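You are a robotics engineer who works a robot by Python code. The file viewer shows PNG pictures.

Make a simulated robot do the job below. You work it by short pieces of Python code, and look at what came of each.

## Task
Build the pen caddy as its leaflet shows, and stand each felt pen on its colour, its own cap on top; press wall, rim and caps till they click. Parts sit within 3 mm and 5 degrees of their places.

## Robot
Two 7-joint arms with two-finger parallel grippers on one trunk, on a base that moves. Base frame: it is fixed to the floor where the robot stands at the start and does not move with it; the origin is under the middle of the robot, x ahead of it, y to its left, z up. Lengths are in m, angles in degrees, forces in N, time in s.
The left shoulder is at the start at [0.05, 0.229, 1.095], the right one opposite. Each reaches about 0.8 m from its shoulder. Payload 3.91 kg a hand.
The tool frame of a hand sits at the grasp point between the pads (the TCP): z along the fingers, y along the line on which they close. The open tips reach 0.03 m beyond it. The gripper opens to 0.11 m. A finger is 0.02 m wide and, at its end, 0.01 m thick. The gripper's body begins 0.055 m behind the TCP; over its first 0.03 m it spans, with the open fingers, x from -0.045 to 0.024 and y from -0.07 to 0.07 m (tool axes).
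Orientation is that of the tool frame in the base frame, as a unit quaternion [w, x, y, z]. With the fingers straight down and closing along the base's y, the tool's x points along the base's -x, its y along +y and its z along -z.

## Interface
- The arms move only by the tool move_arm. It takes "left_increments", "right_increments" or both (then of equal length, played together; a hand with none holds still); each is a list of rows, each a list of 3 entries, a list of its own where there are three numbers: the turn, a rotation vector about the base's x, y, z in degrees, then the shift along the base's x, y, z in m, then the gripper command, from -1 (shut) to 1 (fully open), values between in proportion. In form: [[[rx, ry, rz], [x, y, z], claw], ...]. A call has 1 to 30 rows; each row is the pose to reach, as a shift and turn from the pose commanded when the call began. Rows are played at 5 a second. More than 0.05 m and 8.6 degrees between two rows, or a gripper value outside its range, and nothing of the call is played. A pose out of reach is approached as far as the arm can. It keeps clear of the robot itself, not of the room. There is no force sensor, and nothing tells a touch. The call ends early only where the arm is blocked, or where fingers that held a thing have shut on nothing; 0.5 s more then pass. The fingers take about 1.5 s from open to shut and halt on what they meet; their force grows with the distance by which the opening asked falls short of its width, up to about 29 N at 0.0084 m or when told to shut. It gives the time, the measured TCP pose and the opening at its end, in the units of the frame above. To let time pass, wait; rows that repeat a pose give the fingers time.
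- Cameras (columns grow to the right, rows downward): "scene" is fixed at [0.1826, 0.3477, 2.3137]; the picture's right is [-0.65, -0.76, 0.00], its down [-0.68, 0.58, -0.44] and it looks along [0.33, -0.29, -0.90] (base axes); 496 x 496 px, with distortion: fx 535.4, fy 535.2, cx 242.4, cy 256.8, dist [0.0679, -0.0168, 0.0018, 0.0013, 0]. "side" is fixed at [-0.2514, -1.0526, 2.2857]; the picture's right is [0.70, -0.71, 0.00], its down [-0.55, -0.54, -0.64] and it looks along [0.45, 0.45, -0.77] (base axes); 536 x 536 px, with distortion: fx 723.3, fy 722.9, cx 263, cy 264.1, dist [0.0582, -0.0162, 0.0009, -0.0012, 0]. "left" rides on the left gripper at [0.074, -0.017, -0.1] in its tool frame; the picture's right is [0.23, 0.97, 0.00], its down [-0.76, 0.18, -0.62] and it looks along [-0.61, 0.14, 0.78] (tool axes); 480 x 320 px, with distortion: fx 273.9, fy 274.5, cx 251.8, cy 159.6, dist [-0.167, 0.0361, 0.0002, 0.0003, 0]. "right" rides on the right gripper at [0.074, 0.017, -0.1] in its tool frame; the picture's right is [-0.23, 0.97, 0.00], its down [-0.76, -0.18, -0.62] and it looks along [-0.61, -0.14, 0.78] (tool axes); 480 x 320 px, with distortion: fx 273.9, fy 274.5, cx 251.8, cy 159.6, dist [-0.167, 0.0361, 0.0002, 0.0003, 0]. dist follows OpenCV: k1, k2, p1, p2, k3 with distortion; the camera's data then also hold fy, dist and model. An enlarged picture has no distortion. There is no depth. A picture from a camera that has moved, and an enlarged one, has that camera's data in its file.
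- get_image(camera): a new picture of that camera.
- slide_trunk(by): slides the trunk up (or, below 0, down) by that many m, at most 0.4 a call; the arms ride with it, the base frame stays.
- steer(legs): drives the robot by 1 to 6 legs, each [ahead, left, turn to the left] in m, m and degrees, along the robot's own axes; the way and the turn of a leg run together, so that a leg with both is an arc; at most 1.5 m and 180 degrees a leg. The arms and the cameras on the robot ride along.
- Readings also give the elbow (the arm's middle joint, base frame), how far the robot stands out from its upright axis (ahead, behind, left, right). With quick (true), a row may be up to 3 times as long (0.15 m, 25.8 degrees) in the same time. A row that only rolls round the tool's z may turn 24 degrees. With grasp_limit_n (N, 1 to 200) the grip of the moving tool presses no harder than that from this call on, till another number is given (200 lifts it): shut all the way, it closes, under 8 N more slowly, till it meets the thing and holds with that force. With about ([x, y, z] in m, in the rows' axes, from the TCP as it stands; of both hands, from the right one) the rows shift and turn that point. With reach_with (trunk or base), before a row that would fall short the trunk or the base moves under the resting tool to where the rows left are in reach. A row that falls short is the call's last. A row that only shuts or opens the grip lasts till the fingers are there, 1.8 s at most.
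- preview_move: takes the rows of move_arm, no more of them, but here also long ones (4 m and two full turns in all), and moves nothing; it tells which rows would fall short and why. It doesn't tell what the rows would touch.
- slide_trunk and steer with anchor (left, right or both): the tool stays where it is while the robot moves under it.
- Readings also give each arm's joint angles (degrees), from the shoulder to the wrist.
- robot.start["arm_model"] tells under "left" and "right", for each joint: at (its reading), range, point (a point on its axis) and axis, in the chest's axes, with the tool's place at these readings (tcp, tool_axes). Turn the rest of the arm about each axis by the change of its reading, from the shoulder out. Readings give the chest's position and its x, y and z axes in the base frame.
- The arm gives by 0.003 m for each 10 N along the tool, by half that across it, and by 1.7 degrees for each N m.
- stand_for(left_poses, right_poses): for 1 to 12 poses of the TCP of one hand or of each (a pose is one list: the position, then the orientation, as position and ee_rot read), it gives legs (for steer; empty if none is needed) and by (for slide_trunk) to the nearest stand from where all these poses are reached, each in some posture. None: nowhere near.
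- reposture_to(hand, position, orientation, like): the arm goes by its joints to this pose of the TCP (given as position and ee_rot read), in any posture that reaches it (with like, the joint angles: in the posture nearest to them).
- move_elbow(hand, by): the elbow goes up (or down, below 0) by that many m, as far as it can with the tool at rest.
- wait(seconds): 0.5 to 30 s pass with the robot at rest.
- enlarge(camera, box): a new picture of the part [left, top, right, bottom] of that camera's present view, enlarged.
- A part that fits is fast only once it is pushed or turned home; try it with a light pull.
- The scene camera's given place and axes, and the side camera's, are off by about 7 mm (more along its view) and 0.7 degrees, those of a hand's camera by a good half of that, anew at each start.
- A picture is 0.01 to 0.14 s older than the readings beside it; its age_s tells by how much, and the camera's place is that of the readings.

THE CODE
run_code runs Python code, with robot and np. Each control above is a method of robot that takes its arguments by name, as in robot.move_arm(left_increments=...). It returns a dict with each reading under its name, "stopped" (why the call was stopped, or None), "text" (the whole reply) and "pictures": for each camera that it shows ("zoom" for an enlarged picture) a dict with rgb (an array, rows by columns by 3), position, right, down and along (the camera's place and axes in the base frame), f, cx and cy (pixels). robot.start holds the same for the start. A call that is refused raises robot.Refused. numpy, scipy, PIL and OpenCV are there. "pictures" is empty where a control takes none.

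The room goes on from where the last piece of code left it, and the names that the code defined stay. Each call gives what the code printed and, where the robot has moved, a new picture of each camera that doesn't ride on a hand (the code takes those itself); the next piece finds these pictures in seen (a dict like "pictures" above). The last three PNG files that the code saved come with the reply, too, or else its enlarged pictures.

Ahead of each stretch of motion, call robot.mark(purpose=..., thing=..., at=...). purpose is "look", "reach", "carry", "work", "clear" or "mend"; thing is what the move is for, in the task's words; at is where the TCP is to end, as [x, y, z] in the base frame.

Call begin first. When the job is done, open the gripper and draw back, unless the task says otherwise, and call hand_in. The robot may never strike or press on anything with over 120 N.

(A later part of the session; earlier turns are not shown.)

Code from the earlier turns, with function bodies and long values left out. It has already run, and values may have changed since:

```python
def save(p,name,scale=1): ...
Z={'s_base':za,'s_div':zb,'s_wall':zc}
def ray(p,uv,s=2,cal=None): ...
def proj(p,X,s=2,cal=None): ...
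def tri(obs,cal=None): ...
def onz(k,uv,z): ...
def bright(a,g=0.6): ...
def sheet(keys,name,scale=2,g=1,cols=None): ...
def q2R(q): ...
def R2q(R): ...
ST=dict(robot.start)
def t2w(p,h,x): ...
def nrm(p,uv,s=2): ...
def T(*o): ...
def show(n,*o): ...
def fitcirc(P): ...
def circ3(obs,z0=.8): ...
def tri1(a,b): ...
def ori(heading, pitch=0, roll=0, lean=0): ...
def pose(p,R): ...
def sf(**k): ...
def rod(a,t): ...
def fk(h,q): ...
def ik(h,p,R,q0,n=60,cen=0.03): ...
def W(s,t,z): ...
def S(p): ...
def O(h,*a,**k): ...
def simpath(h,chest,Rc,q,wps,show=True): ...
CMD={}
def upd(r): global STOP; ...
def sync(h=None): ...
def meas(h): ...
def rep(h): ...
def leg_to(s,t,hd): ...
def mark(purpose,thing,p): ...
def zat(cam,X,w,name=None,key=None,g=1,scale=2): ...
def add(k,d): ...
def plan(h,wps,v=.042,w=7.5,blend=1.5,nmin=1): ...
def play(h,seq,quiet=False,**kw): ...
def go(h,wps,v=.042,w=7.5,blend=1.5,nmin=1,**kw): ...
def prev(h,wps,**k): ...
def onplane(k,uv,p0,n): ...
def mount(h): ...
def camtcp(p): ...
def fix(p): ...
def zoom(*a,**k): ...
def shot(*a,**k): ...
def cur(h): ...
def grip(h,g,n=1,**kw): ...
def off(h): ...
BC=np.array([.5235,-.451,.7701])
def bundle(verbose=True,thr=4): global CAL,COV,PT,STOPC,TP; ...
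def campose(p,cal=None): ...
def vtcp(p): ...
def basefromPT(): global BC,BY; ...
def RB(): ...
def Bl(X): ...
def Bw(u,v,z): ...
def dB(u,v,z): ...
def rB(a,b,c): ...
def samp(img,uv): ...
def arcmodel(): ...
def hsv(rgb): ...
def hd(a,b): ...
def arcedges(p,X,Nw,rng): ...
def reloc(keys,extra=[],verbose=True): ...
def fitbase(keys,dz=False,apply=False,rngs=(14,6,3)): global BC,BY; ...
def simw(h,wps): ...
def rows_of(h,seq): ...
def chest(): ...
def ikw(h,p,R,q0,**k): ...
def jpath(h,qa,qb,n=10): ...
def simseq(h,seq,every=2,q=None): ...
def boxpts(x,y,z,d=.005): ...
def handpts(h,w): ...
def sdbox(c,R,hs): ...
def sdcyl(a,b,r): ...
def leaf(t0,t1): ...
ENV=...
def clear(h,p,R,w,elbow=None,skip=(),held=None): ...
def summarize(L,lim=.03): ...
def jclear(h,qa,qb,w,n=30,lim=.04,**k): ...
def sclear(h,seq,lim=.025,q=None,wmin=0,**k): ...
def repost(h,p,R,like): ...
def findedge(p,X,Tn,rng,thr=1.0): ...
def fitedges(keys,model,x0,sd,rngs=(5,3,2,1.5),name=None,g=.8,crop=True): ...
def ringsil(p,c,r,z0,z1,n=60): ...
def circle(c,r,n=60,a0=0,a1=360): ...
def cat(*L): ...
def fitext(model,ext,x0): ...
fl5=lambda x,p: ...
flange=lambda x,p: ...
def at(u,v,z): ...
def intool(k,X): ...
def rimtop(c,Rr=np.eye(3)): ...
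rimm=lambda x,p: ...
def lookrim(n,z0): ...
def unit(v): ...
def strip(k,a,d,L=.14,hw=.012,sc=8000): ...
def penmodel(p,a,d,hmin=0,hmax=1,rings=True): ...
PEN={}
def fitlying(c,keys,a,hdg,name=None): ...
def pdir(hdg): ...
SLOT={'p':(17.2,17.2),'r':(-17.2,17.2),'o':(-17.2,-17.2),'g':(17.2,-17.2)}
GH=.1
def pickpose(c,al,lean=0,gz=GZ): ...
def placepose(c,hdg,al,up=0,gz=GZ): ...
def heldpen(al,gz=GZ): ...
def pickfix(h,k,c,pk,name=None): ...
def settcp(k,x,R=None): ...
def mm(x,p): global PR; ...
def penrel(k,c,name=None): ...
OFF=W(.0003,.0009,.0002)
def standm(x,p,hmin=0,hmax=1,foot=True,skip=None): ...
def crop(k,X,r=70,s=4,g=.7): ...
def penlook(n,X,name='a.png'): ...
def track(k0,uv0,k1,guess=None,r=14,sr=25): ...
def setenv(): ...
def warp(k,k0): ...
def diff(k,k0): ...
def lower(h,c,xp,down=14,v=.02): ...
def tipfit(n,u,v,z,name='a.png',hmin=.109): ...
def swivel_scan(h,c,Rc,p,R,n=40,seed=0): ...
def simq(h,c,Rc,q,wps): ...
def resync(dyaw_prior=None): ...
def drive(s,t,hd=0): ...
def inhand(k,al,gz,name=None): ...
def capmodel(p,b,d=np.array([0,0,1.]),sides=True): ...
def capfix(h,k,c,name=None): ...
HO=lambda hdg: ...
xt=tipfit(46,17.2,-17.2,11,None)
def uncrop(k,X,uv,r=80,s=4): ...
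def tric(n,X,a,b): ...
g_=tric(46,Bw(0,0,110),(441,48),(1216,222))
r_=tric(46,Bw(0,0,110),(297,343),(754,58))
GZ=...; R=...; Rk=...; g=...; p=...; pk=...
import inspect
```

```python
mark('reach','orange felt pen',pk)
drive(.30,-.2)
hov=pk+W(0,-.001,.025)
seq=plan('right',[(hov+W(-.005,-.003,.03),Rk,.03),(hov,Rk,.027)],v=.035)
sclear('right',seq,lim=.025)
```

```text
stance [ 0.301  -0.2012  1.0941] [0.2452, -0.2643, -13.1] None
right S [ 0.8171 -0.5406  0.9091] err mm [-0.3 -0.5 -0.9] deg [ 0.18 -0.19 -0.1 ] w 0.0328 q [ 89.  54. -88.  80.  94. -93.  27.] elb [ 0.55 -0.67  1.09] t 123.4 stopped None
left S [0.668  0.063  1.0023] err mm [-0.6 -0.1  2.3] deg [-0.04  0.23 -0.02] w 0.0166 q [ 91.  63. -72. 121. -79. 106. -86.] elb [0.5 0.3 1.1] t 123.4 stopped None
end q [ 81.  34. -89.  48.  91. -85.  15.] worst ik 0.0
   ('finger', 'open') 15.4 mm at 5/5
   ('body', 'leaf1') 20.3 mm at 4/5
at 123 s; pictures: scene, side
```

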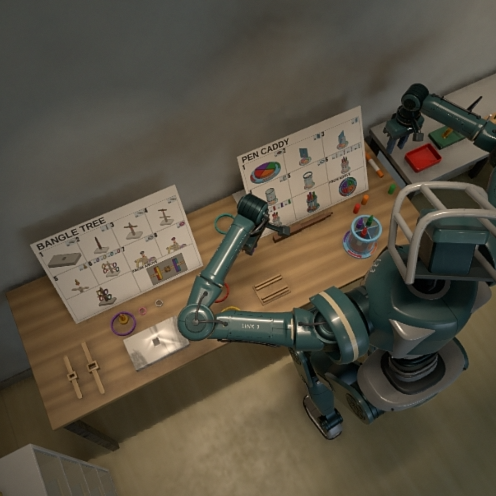

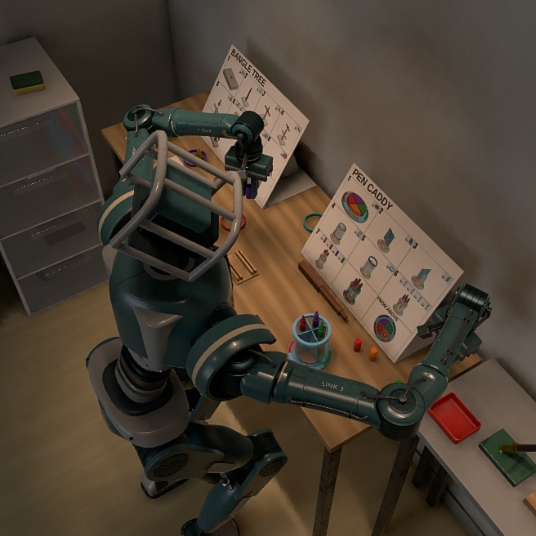

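```python
play('right',seq)
zoom('right',[115,0,385,180],key='r48')
settcp('r48',CMD['right'][0]+[0,0,.0002])
dv=pickfix('right','r48','o',pk,name='a.png')
shot('right','b.png')
```

```text
right S [ 0.8975 -0.5127  0.8196] err mm [-0.7  0.6  1.5] deg [ 0.08 -0.06 -0.02] w 0.0267 q [ 80.  34. -88.  49.  90. -85.  15.] elb [ 0.62 -0.58  1.05] t 125.1 stopped None
fit [-1.46 -1.61 -0.1 ] n [50] inl 50
correction (s,t,z) mm [-1.09 -1.84 -0.2 ] pen in tool [-0.9977  0.0004 -0.0675]
at 125 s; pictures: scene, side, a.png, b.png
```

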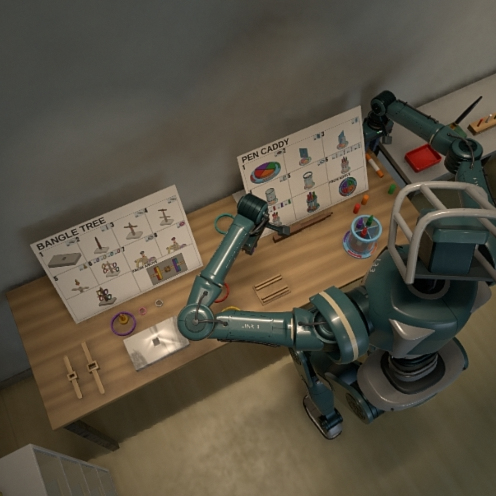

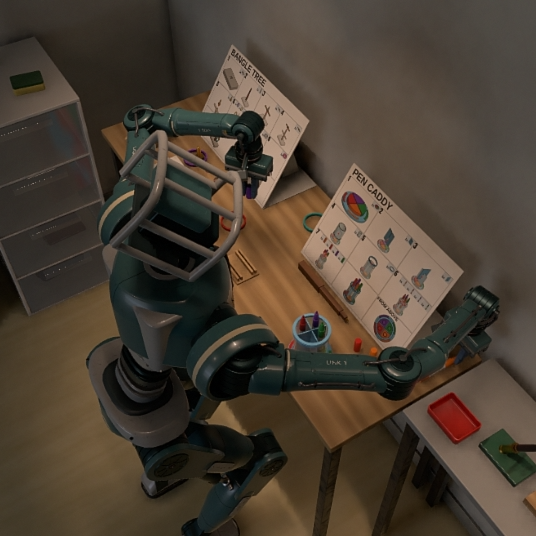

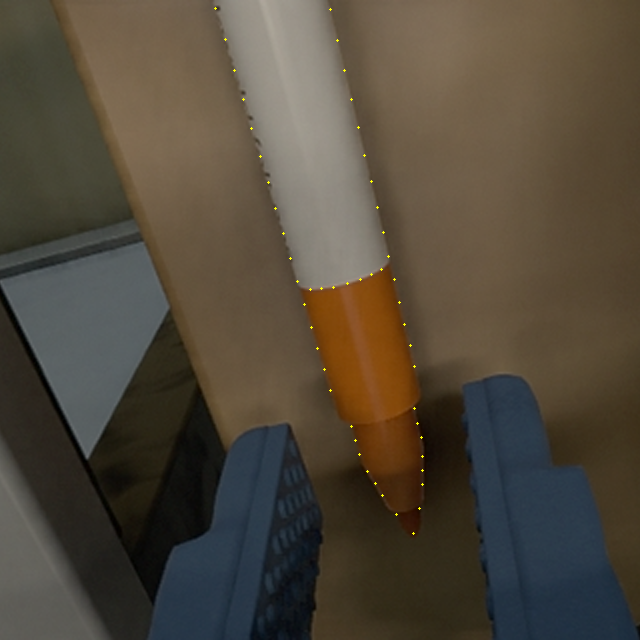

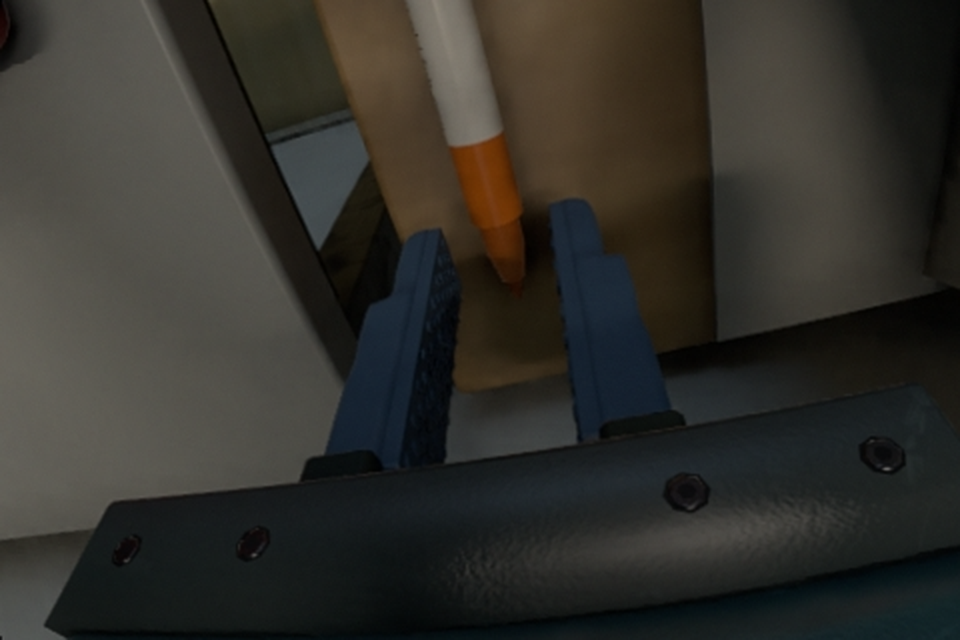

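```python
go('right',[(pk+dv,Rk,.027)],v=.02)
grip('right',0,grasp_limit_n=15)
zoom('right',[115,0,385,180],'a.png',key='r49')
print(inhand('r49',4,GZ))
```

```text
right S [ 0.897 -0.514  0.793] err mm [-0.3 -0.   0.1] deg [-0.04 -0.16  0.1 ] w 0.0267 q [ 78.  33. -88.  47.  90. -83.  14.] elb [ 0.62 -0.58  1.04] t 126.0 stopped None
right S [ 0.897  -0.5141  0.7931] err mm [-0.3 -0.1  0.2] deg [-0.04 -0.16  0.1 ] w 0.0147 q [ 78.  33. -88.  47.  90. -82.  14.] elb [ 0.62 -0.58  1.04] t 127.1 stopped None
fit [-1.2  -0.63 26.38 -1.06 -0.73] n [37] inl 37
[-1.2025 -0.6275 26.3818 -1.0568 -0.7307]
at 127 s; pictures: scene, side, a.png
```

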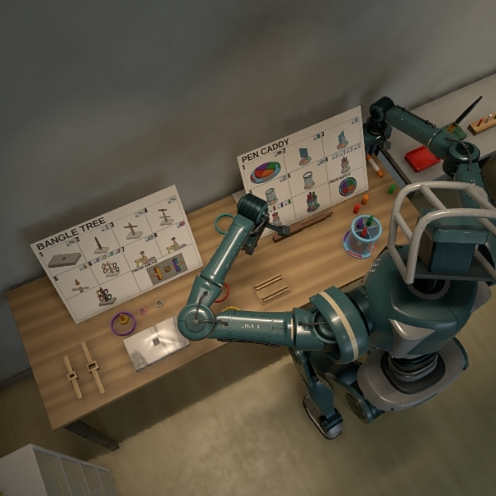

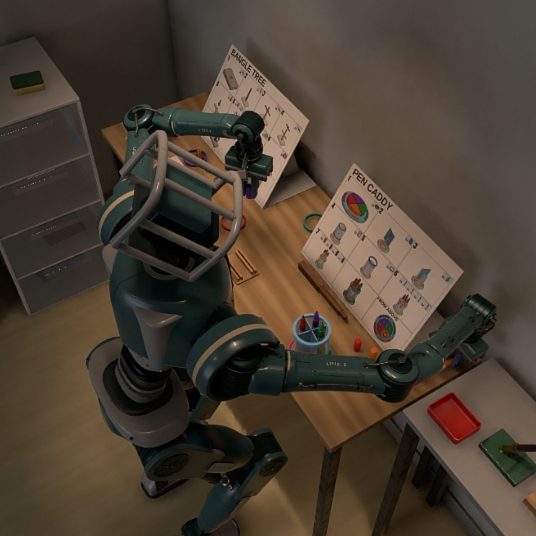

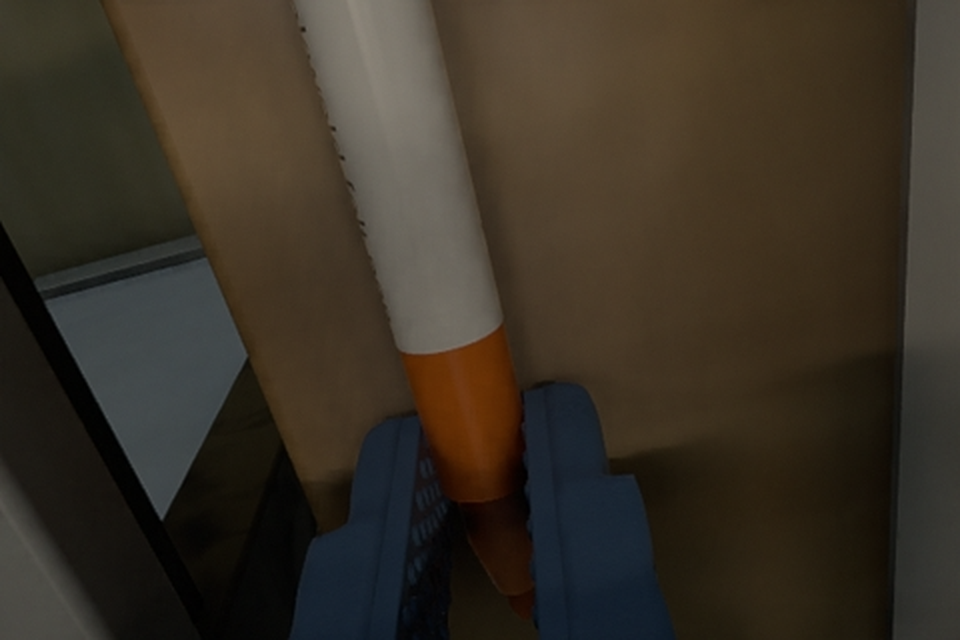

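```python
print([k for k in Z if Z[k]['cam']=='right'][-30:])
print(inhand('r49',4,GZ,name='a.png'))
```

```text
['r14_g', 'r15', 'r15_a', 'r15_top', 'r15_pens', 'r16_a', 'r17_a', 'r18_a', 'r19_a', 'r20', 'r20_a', 'r21_a', 'r22_a', 'r23_a', 'r24_a', 'r25_a', 'r26_a', 'r27_a', 'r28_a', 'r29_a', 'r31_a', 'r32_a', 'r33_a', 'r37', 'r38_a', 'r39_a', 'r40_a', 'r44_a', 'r48', 'r49']
fit [-1.2  -0.63 26.38 -1.06 -0.73] n [37] inl 37
[-1.2025 -0.6275 26.3818 -1.0568 -0.7307]
at 127 s; pictures: a.png
```

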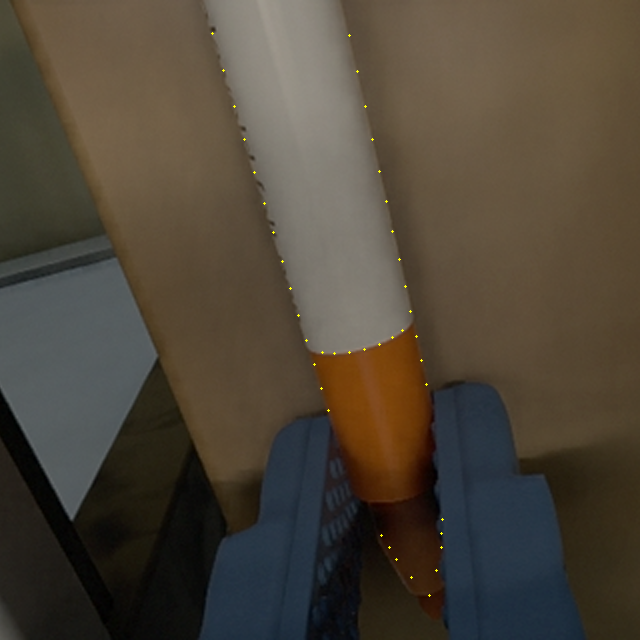

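```python
ks=['r32_a','r33_a','r39_a','r40_a','r44_a','r49']
ims=[bright(Z[k]['rgb'],.7) for k in ks]
print([i.shape for i in ims])
save(np.concatenate([np.concatenate(ims[:3],1),np.concatenate(ims[3:],1)],0),'a.png',1)
print([(k,round(Z[k]['f'],1),round(Z[k]['cx'],1),round(Z[k]['cy'],1)) for k in ks])
```

```text
[(320, 480, 3), (320, 480, 3), (320, 480, 3), (320, 480, 3), (320, 480, 3), (320, 480, 3)]
[('r32_a', 437.3, 243.7, 284.7), ('r33_a', 437.3, 243.7, 284.7), ('r39_a', 437.3, 243.7, 284.7), ('r40_a', 437.3, 243.7, 284.7), ('r44_a', 437.3, 243.7, 284.7), ('r49', 437.3, 243.7, 284.7)]
at 127 s; pictures: a.png
```

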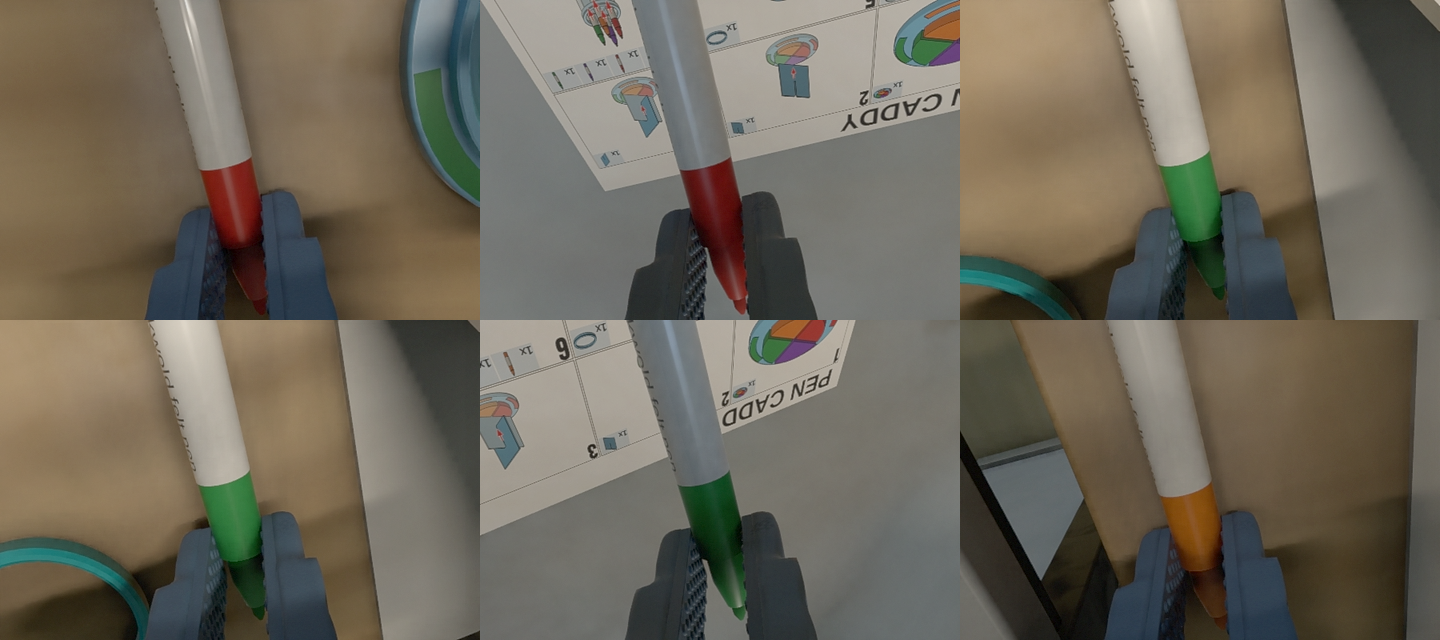

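```python
def inhand2(k,al,gz,name=None,sdz=.5):
    xt,Rt=vtcp(Z[k])
    def m(x,p):
        d=unit([-1,np.radians(x[3]),-np.tan(np.radians(x[4]))]); a=x[:3]/1000-.1*d
        X,Tn=penmodel(p,xt+Rt@a,Rt@d); h=(X-(xt+Rt@a))@(Rt@d); mk=(h<.092)|(h>.108); return X[mk],Tn[mk]
    return fitedges([k],m,[0,0,gz*1000,0,al],[3,1,sdz,2,.1],rngs=(4,2,1.2,.8),name=name)
for k in ['r32_a','r39_a','r49']:
    inhand(k,4,GZ); inhand2(k,4,GZ,name=k+'.png',sdz=2)
print(GH)
```

```text
fit [-0.89 -0.79 27.05 -1.64  4.17] n [37] inl 36
fit [-0.83 -0.83 27.02 -1.72  4.  ] n [39] inl 38
fit [-0.61 -0.47 27.92 -0.41  6.67] n [40] inl 40
fit [-0.4  -0.71 29.06 -0.87  4.01] n [41] inl 41
fit [-1.2  -0.63 26.38 -1.06 -0.73] n [37] inl 37
fit [-1.24 -0.3  23.18 -0.57  4.  ] n [40] inl 40
0.1
at 127 s; pictures: r32_a.png, r39_a.png, r49.png
```

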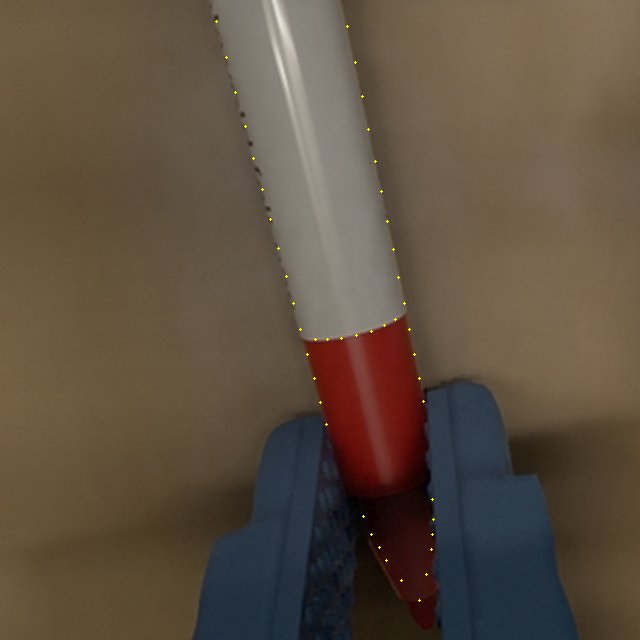

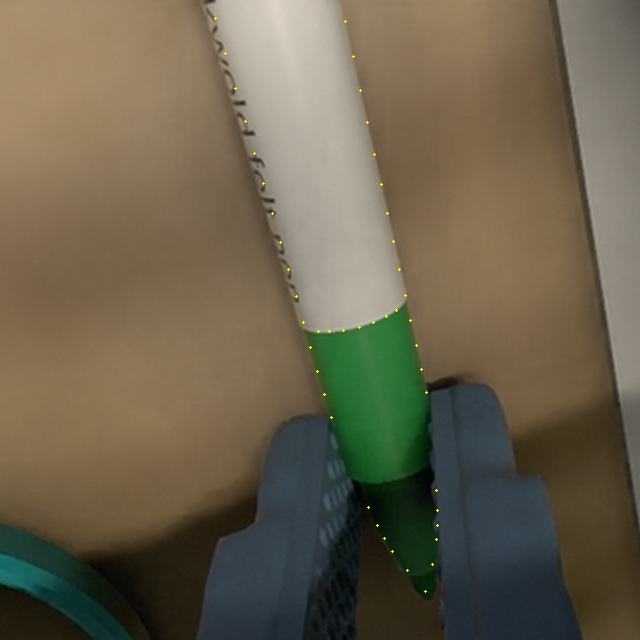

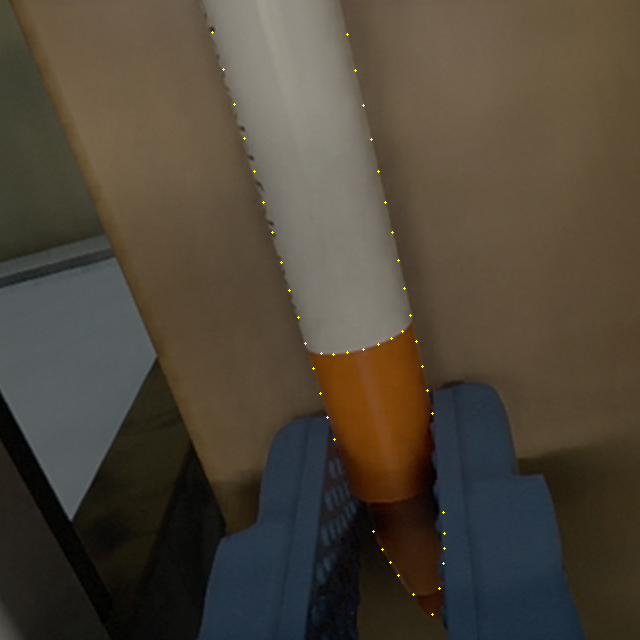

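```python
ENV.pop('open',None)
pl,Rl=placepose('o',32,4,gz=GZ); pl=pl+HO(32)
print(S(pl))
p0=CMD['right'][0]
seq=plan('right',[(p0+W(-.003,-.003,.07),Rk,0),(W(.78,-.49,.99),O(10,20))],v=.04)
sclear('right',seq,lim=.04,held=heldpen(4,GZ),wmin=.016)
```

```text
[ 0.5762 -0.3355  0.8789]
end q [ 94.  66. -81. 111.  84. -85.  36.] worst ik 0.0
   ('finger', 'table') 9.5 mm at 0/8
   ('finger', 'leaf1') 39.8 mm at 4/8
   ('body', 'leaf1') 13.6 mm at 3/8
   ('flange', 'leaf1') 37.9 mm at 2/8
   ('wrist', 'leaf1') 27.3 mm at 0/8
   ('held', 'table') 8.8 mm at 0/8
at 127 s; pictures: none, as the robot has not moved
```

```python
print(PEN['o'][1])
seq=plan('right',[(p0+W(-.006,-.008,.07),Rk,0),(W(.79,-.525,.98),O(8,22))],v=.04)
sclear('right',seq,lim=.04,held=heldpen(4,GZ),wmin=.016)
```

```text
-0.1523889764796233
end q [ 92.  69. -81. 109.  82. -82.  32.] worst ik 0.0
   ('finger', 'table') 10.1 mm at 0/7
   ('body', 'leaf1') 23.4 mm at 1/7
   ('wrist', 'leaf1') 27.9 mm at 0/7
   ('held', 'table') 9.4 mm at 0/7
at 127 s; pictures: none, as the robot has not moved
```

```python
mark('carry','orange felt pen',pl)
play('right',seq)
zoom('right',[115,0,385,180],key='r50')
sheet(['r49','r50'],'a.png',scale=1,g=.7,cols=2)
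```

```text
right S [ 0.7894 -0.5247  0.9821] err mm [-0.6  0.4  2.1] deg [ 0.21 -0.18 -0.06] w 0.0146 q [ 94.  70. -84. 109.  83. -81.  33.] elb [ 0.48 -0.72  1.1 ] t 129.2 stopped None
at 129 s; pictures: scene, side, a.png
```

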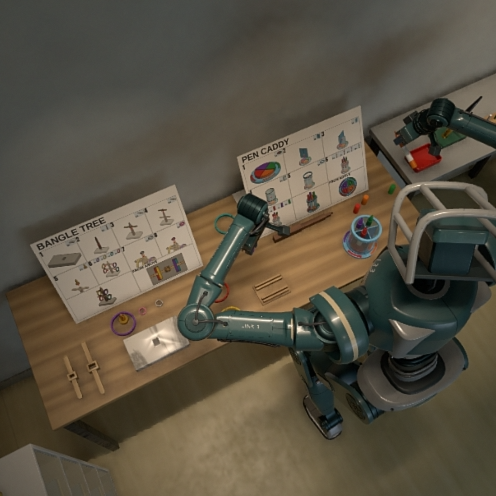

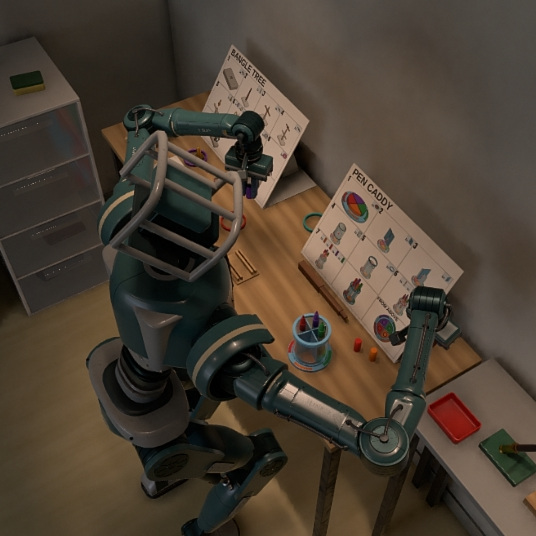

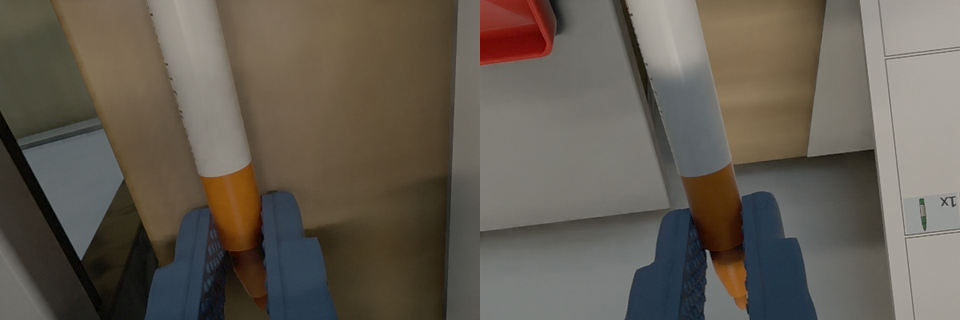

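```python
drive(.12,-.2)
seq=plan('right',[(W(.60,-.44,1.0),O(20,55),0),(pl+[0,0,.13],Rl),(pl+[0,0,.098],Rl)],v=.035)
sclear('right',seq,lim=.04,held=heldpen(4,GZ),wmin=.016)
print(robot.preview_move(right_increments=rows_of('right',seq))['text'])
```

```text
stance [ 0.1211 -0.2018  1.0926] [0.0695, -0.2253, -13.5] None
right S [ 0.6099 -0.5264  0.9813] err mm [-0.7 -0.4  1.3] deg [ 0.11  0.05 -0.05] w 0.0146 q [ 94.  70. -84. 109.  83. -81.  32.] elb [ 0.3  -0.71  1.11] t 130.9 stopped None
left S [0.4903 0.0618 1.0013] err mm [0.1 0.  1.3] deg [ 0.07  0.25 -0.05] w 0.0166 q [ 91.  63. -72. 120. -79. 106. -86.] elb [0.33 0.29 1.1 ] t 130.9 stopped None
end q [ 53.  67. -74. 136. -21. -36.  89.] worst ik 0.0
   ('held', 'caddy') 7.2 mm at 11/11
   ('held', 'pstand') 35.5 mm at 11/11
   ('held', 'rstand') 20.5 mm at 11/11
   ('held', 'gstand') 20.7 mm at 11/11
every row is in reach
at 131 s; pictures: scene, side
```

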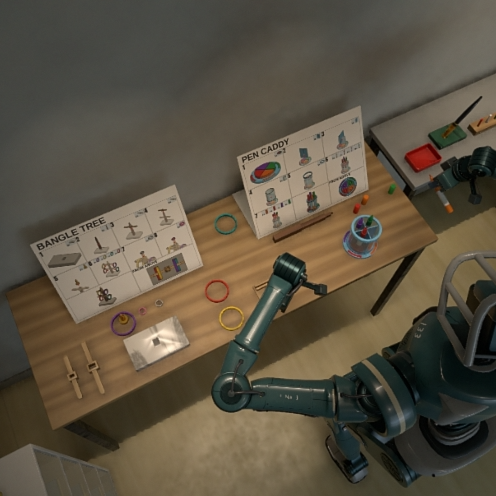

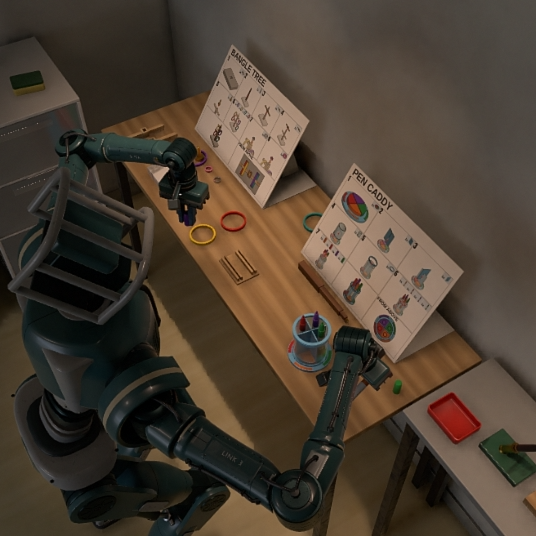

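```python
am=robot.start['arm_model']['right']
print([j['range'] for j in am['joints']] if 'joints' in am else am)
for hd in (20,26,32,40):
    p_,R_=placepose('o',hd,4,gz=GZ); p_=p_+HO(hd)
    sq=plan('right',[(W(.60,-.44,1.0),O(16,55),0),(p_+[0,0,.125],R_),(p_+[0,0,.098],R_)],v=.035)
    print(hd); q=sclear('right',sq,lim=.0,held=heldpen(4,GZ),wmin=.016)
    sclear('right',[(p_+[0,0,z],R_,.027) for z in (.06,.03,0)],q=q,lim=.03)
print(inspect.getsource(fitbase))
penlook(51,Bw(0,0,70))
fitbase(['s51','d51'],apply=False)
```

```text
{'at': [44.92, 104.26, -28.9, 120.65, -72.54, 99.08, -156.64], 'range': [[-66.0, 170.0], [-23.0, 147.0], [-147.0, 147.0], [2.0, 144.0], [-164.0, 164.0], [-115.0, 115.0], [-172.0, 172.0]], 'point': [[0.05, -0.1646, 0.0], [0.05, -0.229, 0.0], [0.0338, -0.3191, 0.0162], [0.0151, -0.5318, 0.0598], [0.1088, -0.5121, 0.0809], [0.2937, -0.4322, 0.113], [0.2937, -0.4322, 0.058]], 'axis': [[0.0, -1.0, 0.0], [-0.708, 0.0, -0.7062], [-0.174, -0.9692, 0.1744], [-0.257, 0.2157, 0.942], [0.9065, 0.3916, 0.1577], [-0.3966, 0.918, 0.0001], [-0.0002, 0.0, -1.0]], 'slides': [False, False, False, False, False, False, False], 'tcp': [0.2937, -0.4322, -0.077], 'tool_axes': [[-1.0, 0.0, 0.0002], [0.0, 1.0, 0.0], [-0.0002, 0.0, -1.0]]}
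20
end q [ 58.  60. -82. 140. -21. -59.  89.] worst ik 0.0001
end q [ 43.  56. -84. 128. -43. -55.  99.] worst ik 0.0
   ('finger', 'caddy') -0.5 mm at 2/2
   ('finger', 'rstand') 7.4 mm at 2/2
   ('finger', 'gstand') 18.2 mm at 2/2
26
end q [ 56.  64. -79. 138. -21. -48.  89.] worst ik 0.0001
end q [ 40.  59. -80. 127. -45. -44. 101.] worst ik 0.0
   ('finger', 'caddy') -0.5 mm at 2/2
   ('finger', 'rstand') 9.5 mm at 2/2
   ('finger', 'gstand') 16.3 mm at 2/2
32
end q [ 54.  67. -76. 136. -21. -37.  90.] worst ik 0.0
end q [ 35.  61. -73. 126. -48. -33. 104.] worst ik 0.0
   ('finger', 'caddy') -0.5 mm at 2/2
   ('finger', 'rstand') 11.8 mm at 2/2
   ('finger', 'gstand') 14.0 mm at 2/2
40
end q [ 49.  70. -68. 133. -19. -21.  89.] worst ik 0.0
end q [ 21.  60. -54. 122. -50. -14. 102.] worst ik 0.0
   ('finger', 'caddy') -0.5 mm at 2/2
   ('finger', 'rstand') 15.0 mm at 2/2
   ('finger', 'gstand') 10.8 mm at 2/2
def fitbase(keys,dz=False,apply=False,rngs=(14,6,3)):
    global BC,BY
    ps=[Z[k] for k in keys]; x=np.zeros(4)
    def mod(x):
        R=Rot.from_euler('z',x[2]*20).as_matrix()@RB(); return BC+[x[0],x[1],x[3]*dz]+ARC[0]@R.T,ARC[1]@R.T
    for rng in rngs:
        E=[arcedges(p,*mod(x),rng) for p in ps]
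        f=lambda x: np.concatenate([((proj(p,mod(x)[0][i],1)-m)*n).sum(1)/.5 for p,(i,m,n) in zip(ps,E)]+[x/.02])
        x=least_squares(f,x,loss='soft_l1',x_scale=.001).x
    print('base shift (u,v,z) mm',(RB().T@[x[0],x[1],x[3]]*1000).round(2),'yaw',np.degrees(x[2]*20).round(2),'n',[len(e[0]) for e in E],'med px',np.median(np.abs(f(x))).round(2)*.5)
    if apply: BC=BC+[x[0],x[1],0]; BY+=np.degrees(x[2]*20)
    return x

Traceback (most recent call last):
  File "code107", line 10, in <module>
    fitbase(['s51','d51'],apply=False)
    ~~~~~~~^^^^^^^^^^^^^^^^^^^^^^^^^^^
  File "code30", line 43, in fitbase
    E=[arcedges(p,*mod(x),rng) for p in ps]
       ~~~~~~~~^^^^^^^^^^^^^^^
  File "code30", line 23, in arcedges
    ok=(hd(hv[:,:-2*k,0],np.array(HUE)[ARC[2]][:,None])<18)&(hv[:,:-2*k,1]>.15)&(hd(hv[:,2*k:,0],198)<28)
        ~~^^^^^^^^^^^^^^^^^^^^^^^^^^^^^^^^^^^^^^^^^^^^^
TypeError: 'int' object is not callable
at 131 s; pictures: a.png
```

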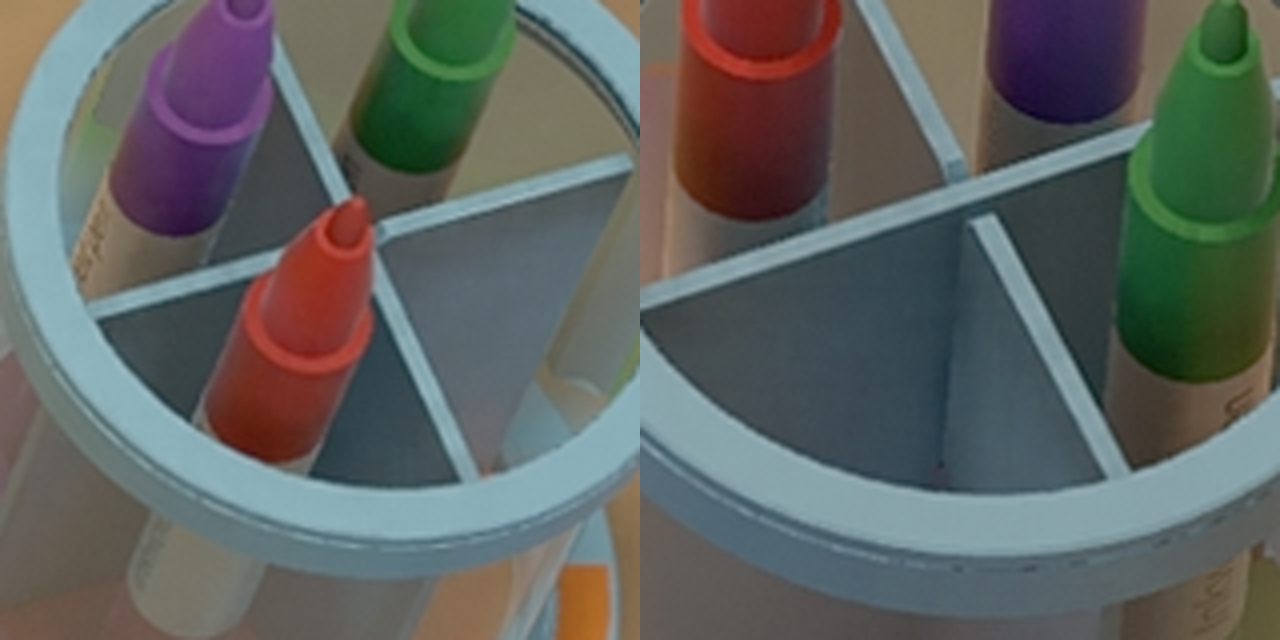

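```python
import linecache
src=''.join(linecache.getlines('code30'))
print([l for l in src.splitlines() if 'hd' in l and ('def hd' in l or 'hd=' in l)])
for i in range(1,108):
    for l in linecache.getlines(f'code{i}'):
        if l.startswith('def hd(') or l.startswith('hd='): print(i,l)
hd=lambda a,b: np.abs((a-b+180)%360-180)
fitbase(['s51','d51'],apply=False)
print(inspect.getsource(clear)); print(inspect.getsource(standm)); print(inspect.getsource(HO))
```

```text
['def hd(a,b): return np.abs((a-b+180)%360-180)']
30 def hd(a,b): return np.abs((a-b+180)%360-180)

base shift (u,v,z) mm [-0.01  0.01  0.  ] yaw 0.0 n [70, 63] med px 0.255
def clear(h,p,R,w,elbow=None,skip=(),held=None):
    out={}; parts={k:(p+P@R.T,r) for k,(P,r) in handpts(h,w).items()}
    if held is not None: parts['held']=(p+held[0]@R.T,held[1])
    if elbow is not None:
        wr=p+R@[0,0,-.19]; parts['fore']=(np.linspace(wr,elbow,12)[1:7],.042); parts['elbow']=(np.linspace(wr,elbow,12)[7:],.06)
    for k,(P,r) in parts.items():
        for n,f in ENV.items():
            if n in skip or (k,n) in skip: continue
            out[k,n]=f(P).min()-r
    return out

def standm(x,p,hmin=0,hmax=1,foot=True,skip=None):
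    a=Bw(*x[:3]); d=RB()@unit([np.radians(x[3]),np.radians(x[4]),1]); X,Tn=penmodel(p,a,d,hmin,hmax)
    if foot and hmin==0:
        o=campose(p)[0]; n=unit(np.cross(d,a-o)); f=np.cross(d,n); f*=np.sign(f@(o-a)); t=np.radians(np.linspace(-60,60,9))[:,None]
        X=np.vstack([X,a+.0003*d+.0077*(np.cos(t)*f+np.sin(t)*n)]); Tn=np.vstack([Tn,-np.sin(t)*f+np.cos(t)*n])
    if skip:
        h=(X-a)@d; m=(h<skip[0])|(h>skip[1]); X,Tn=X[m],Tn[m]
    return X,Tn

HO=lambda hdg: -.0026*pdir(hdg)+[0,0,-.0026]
at 131 s; pictures: none, as the robot has not moved
```

```python
seq=plan('right',[(W(.60,-.44,1.0),O(20,55),0),(pl+[0,0,.13],Rl),(pl+[0,0,.098],Rl)],v=.035)
play('right',seq)
zat('side',BC+[0,0,.11],90,key='d52'); zat('scene',BC+[0,0,.11],83,key='s52')
xp=fitedges(['s52','d52'],lambda x,p: standm(x,p,skip=(.06,.108)) if p['cam']=='scene' else standm(x,p,hmin=.109),[-17.2,-17.2,107.7,0,0],[3,3,3,.7,.7],rngs=(4,3,2,1.5),name='a.png')
sheet(['s52'],'b.png'); sheet(['d52'],'c.png')
zoom('right',[115,0,385,180],key='r52')
```

```text
right S [ 0.5756 -0.3352  0.9764] err mm [-0.6  0.4 -0.5] deg [ 0.18  0.29 -0.17] w 0.0146 q [ 57.  67. -79. 136. -21. -37.  92.] elb [ 0.29 -0.71  1.03] t 134.4 stopped None
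fit [-17.55 -16.28 107.8    0.22   0.24] n [52, 9] inl 54
at 134 s; pictures: scene, side, a.png, b.png, c.png
```

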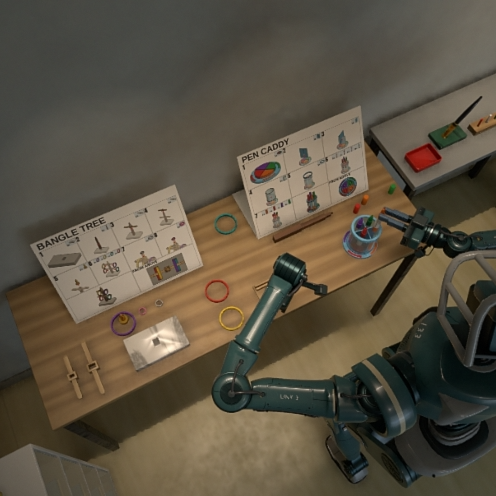

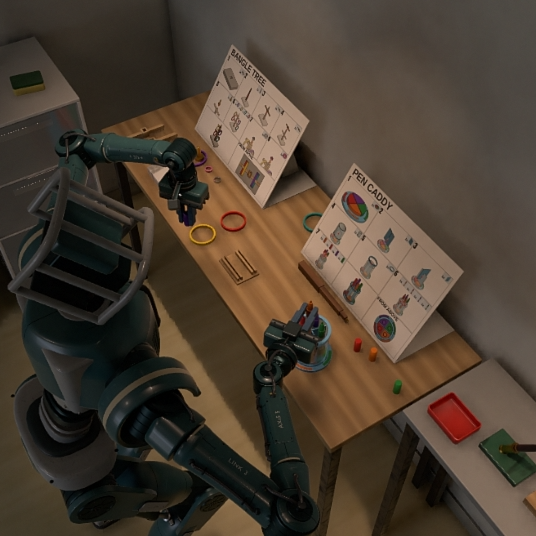

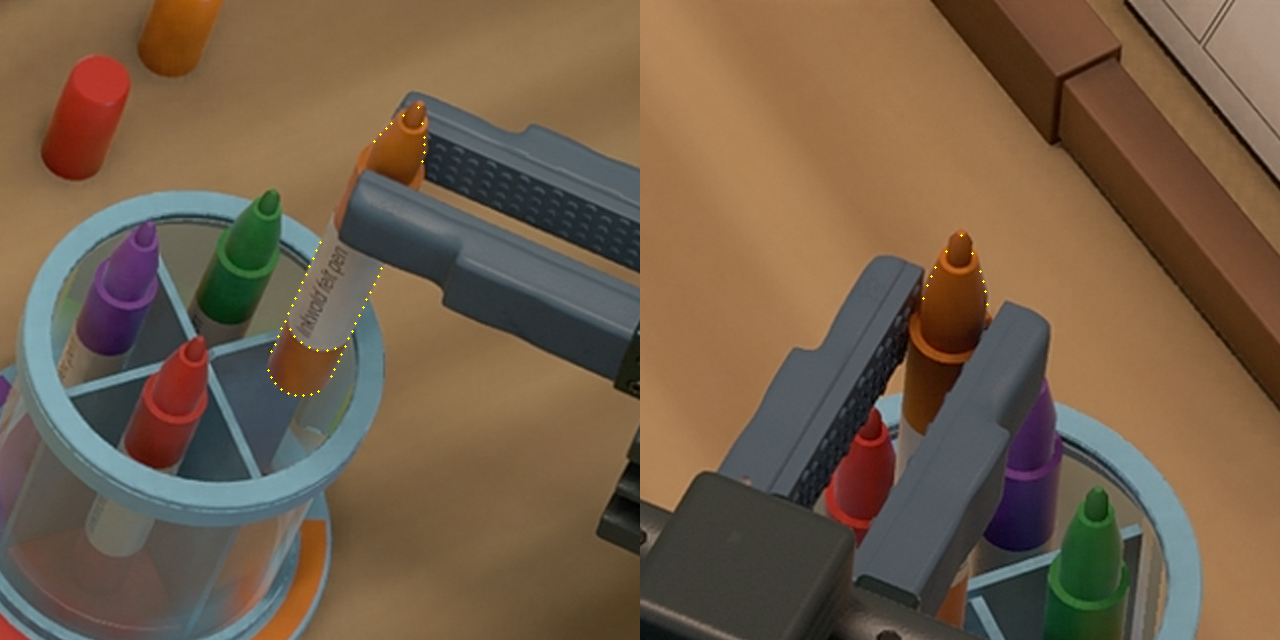

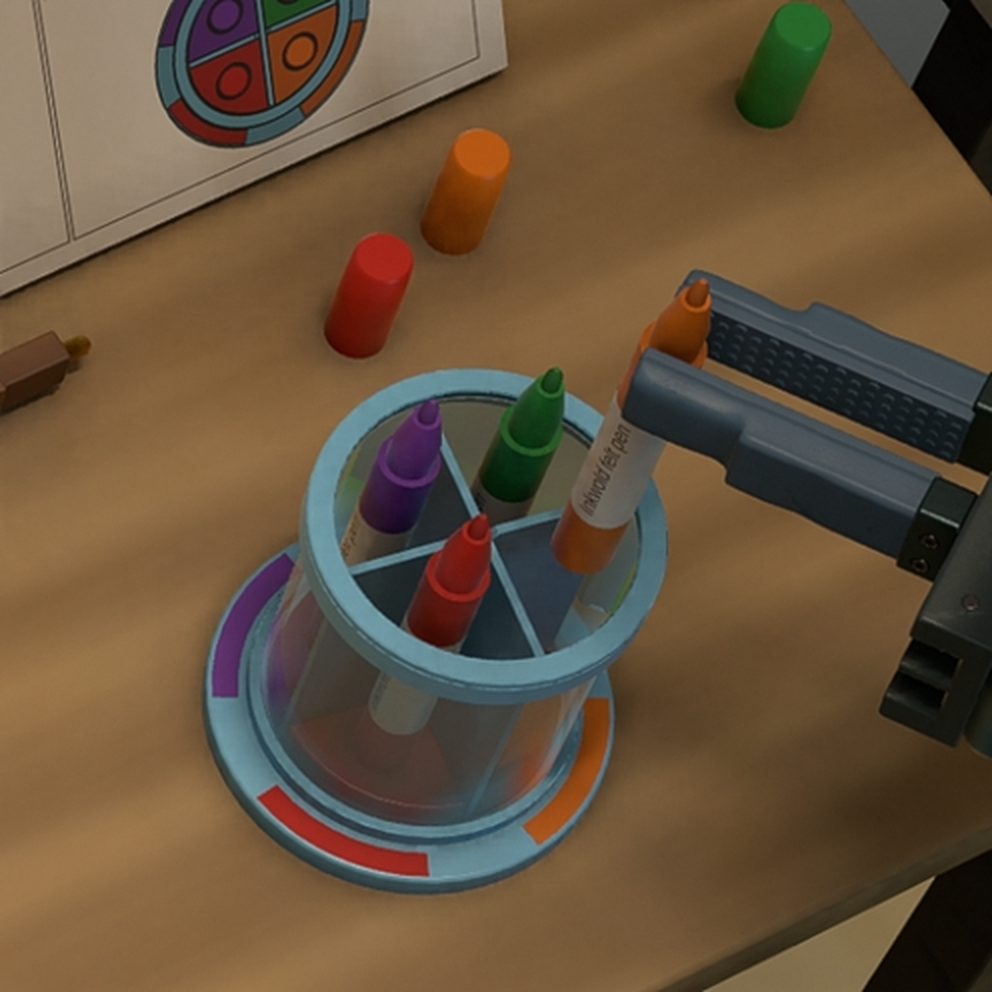

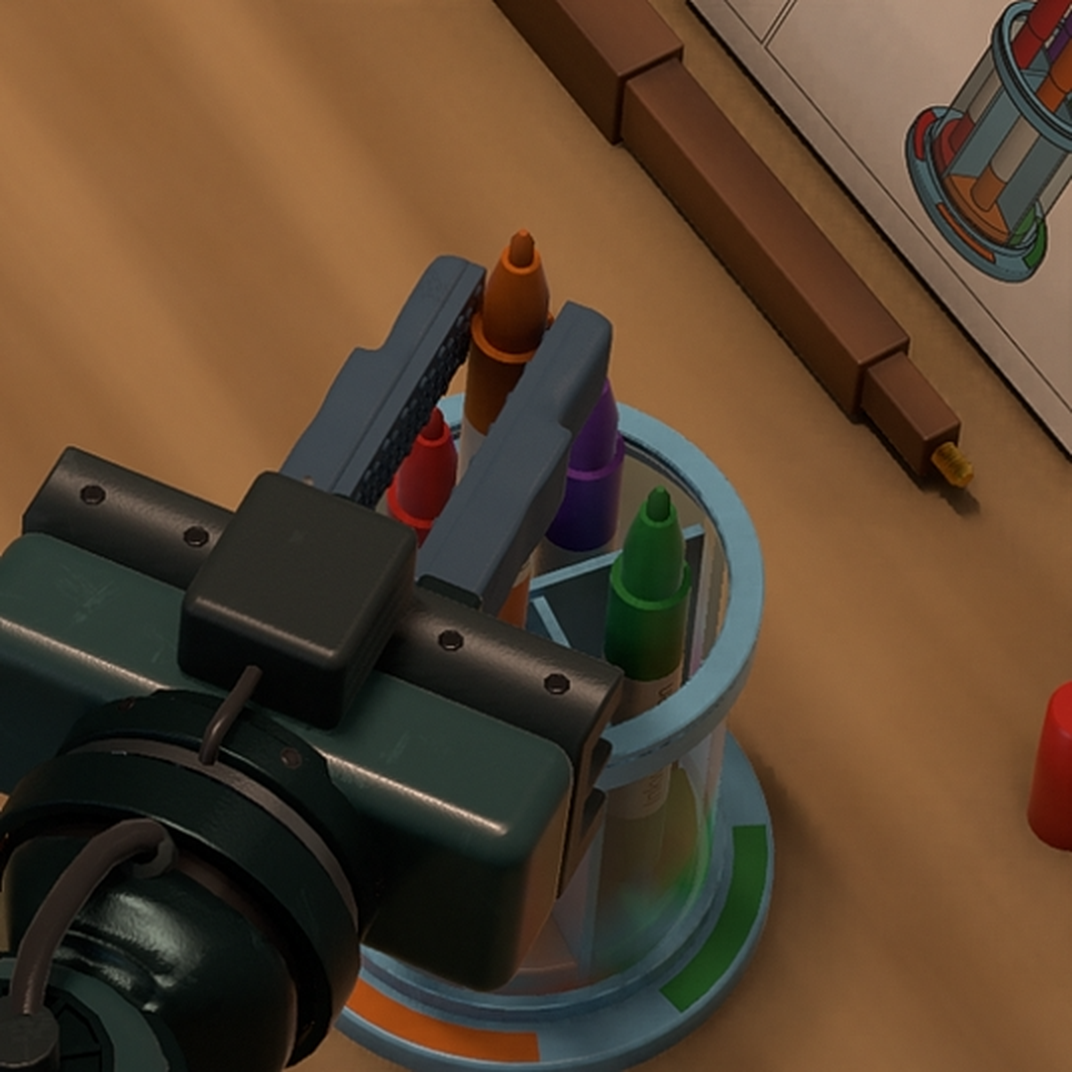

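```python
play('right',lower('right','o',xp))
penlook(53,Bw(-10,-10,110),'b.png')
x53=tipfit(53,-17.2,-17.2,15)
shot('right','c.png',g=.7) if 'g' in inspect.signature(shot).parameters else shot('right','c.png')
```

```text
right S [ 0.576  -0.3362  0.8832] err mm [0.2 0.6 0.2] deg [ 0.07 -0.06 -0.08] w 0.0146 q [ 41.  62. -78. 126. -50. -35. 107.] elb [ 0.28 -0.7   0.97] t 136.2 stopped None
fit [-17.67 -16.92  14.81] n [9, 10] inl 11
at 136 s; pictures: scene, side, b.png, a.png, c.png
```

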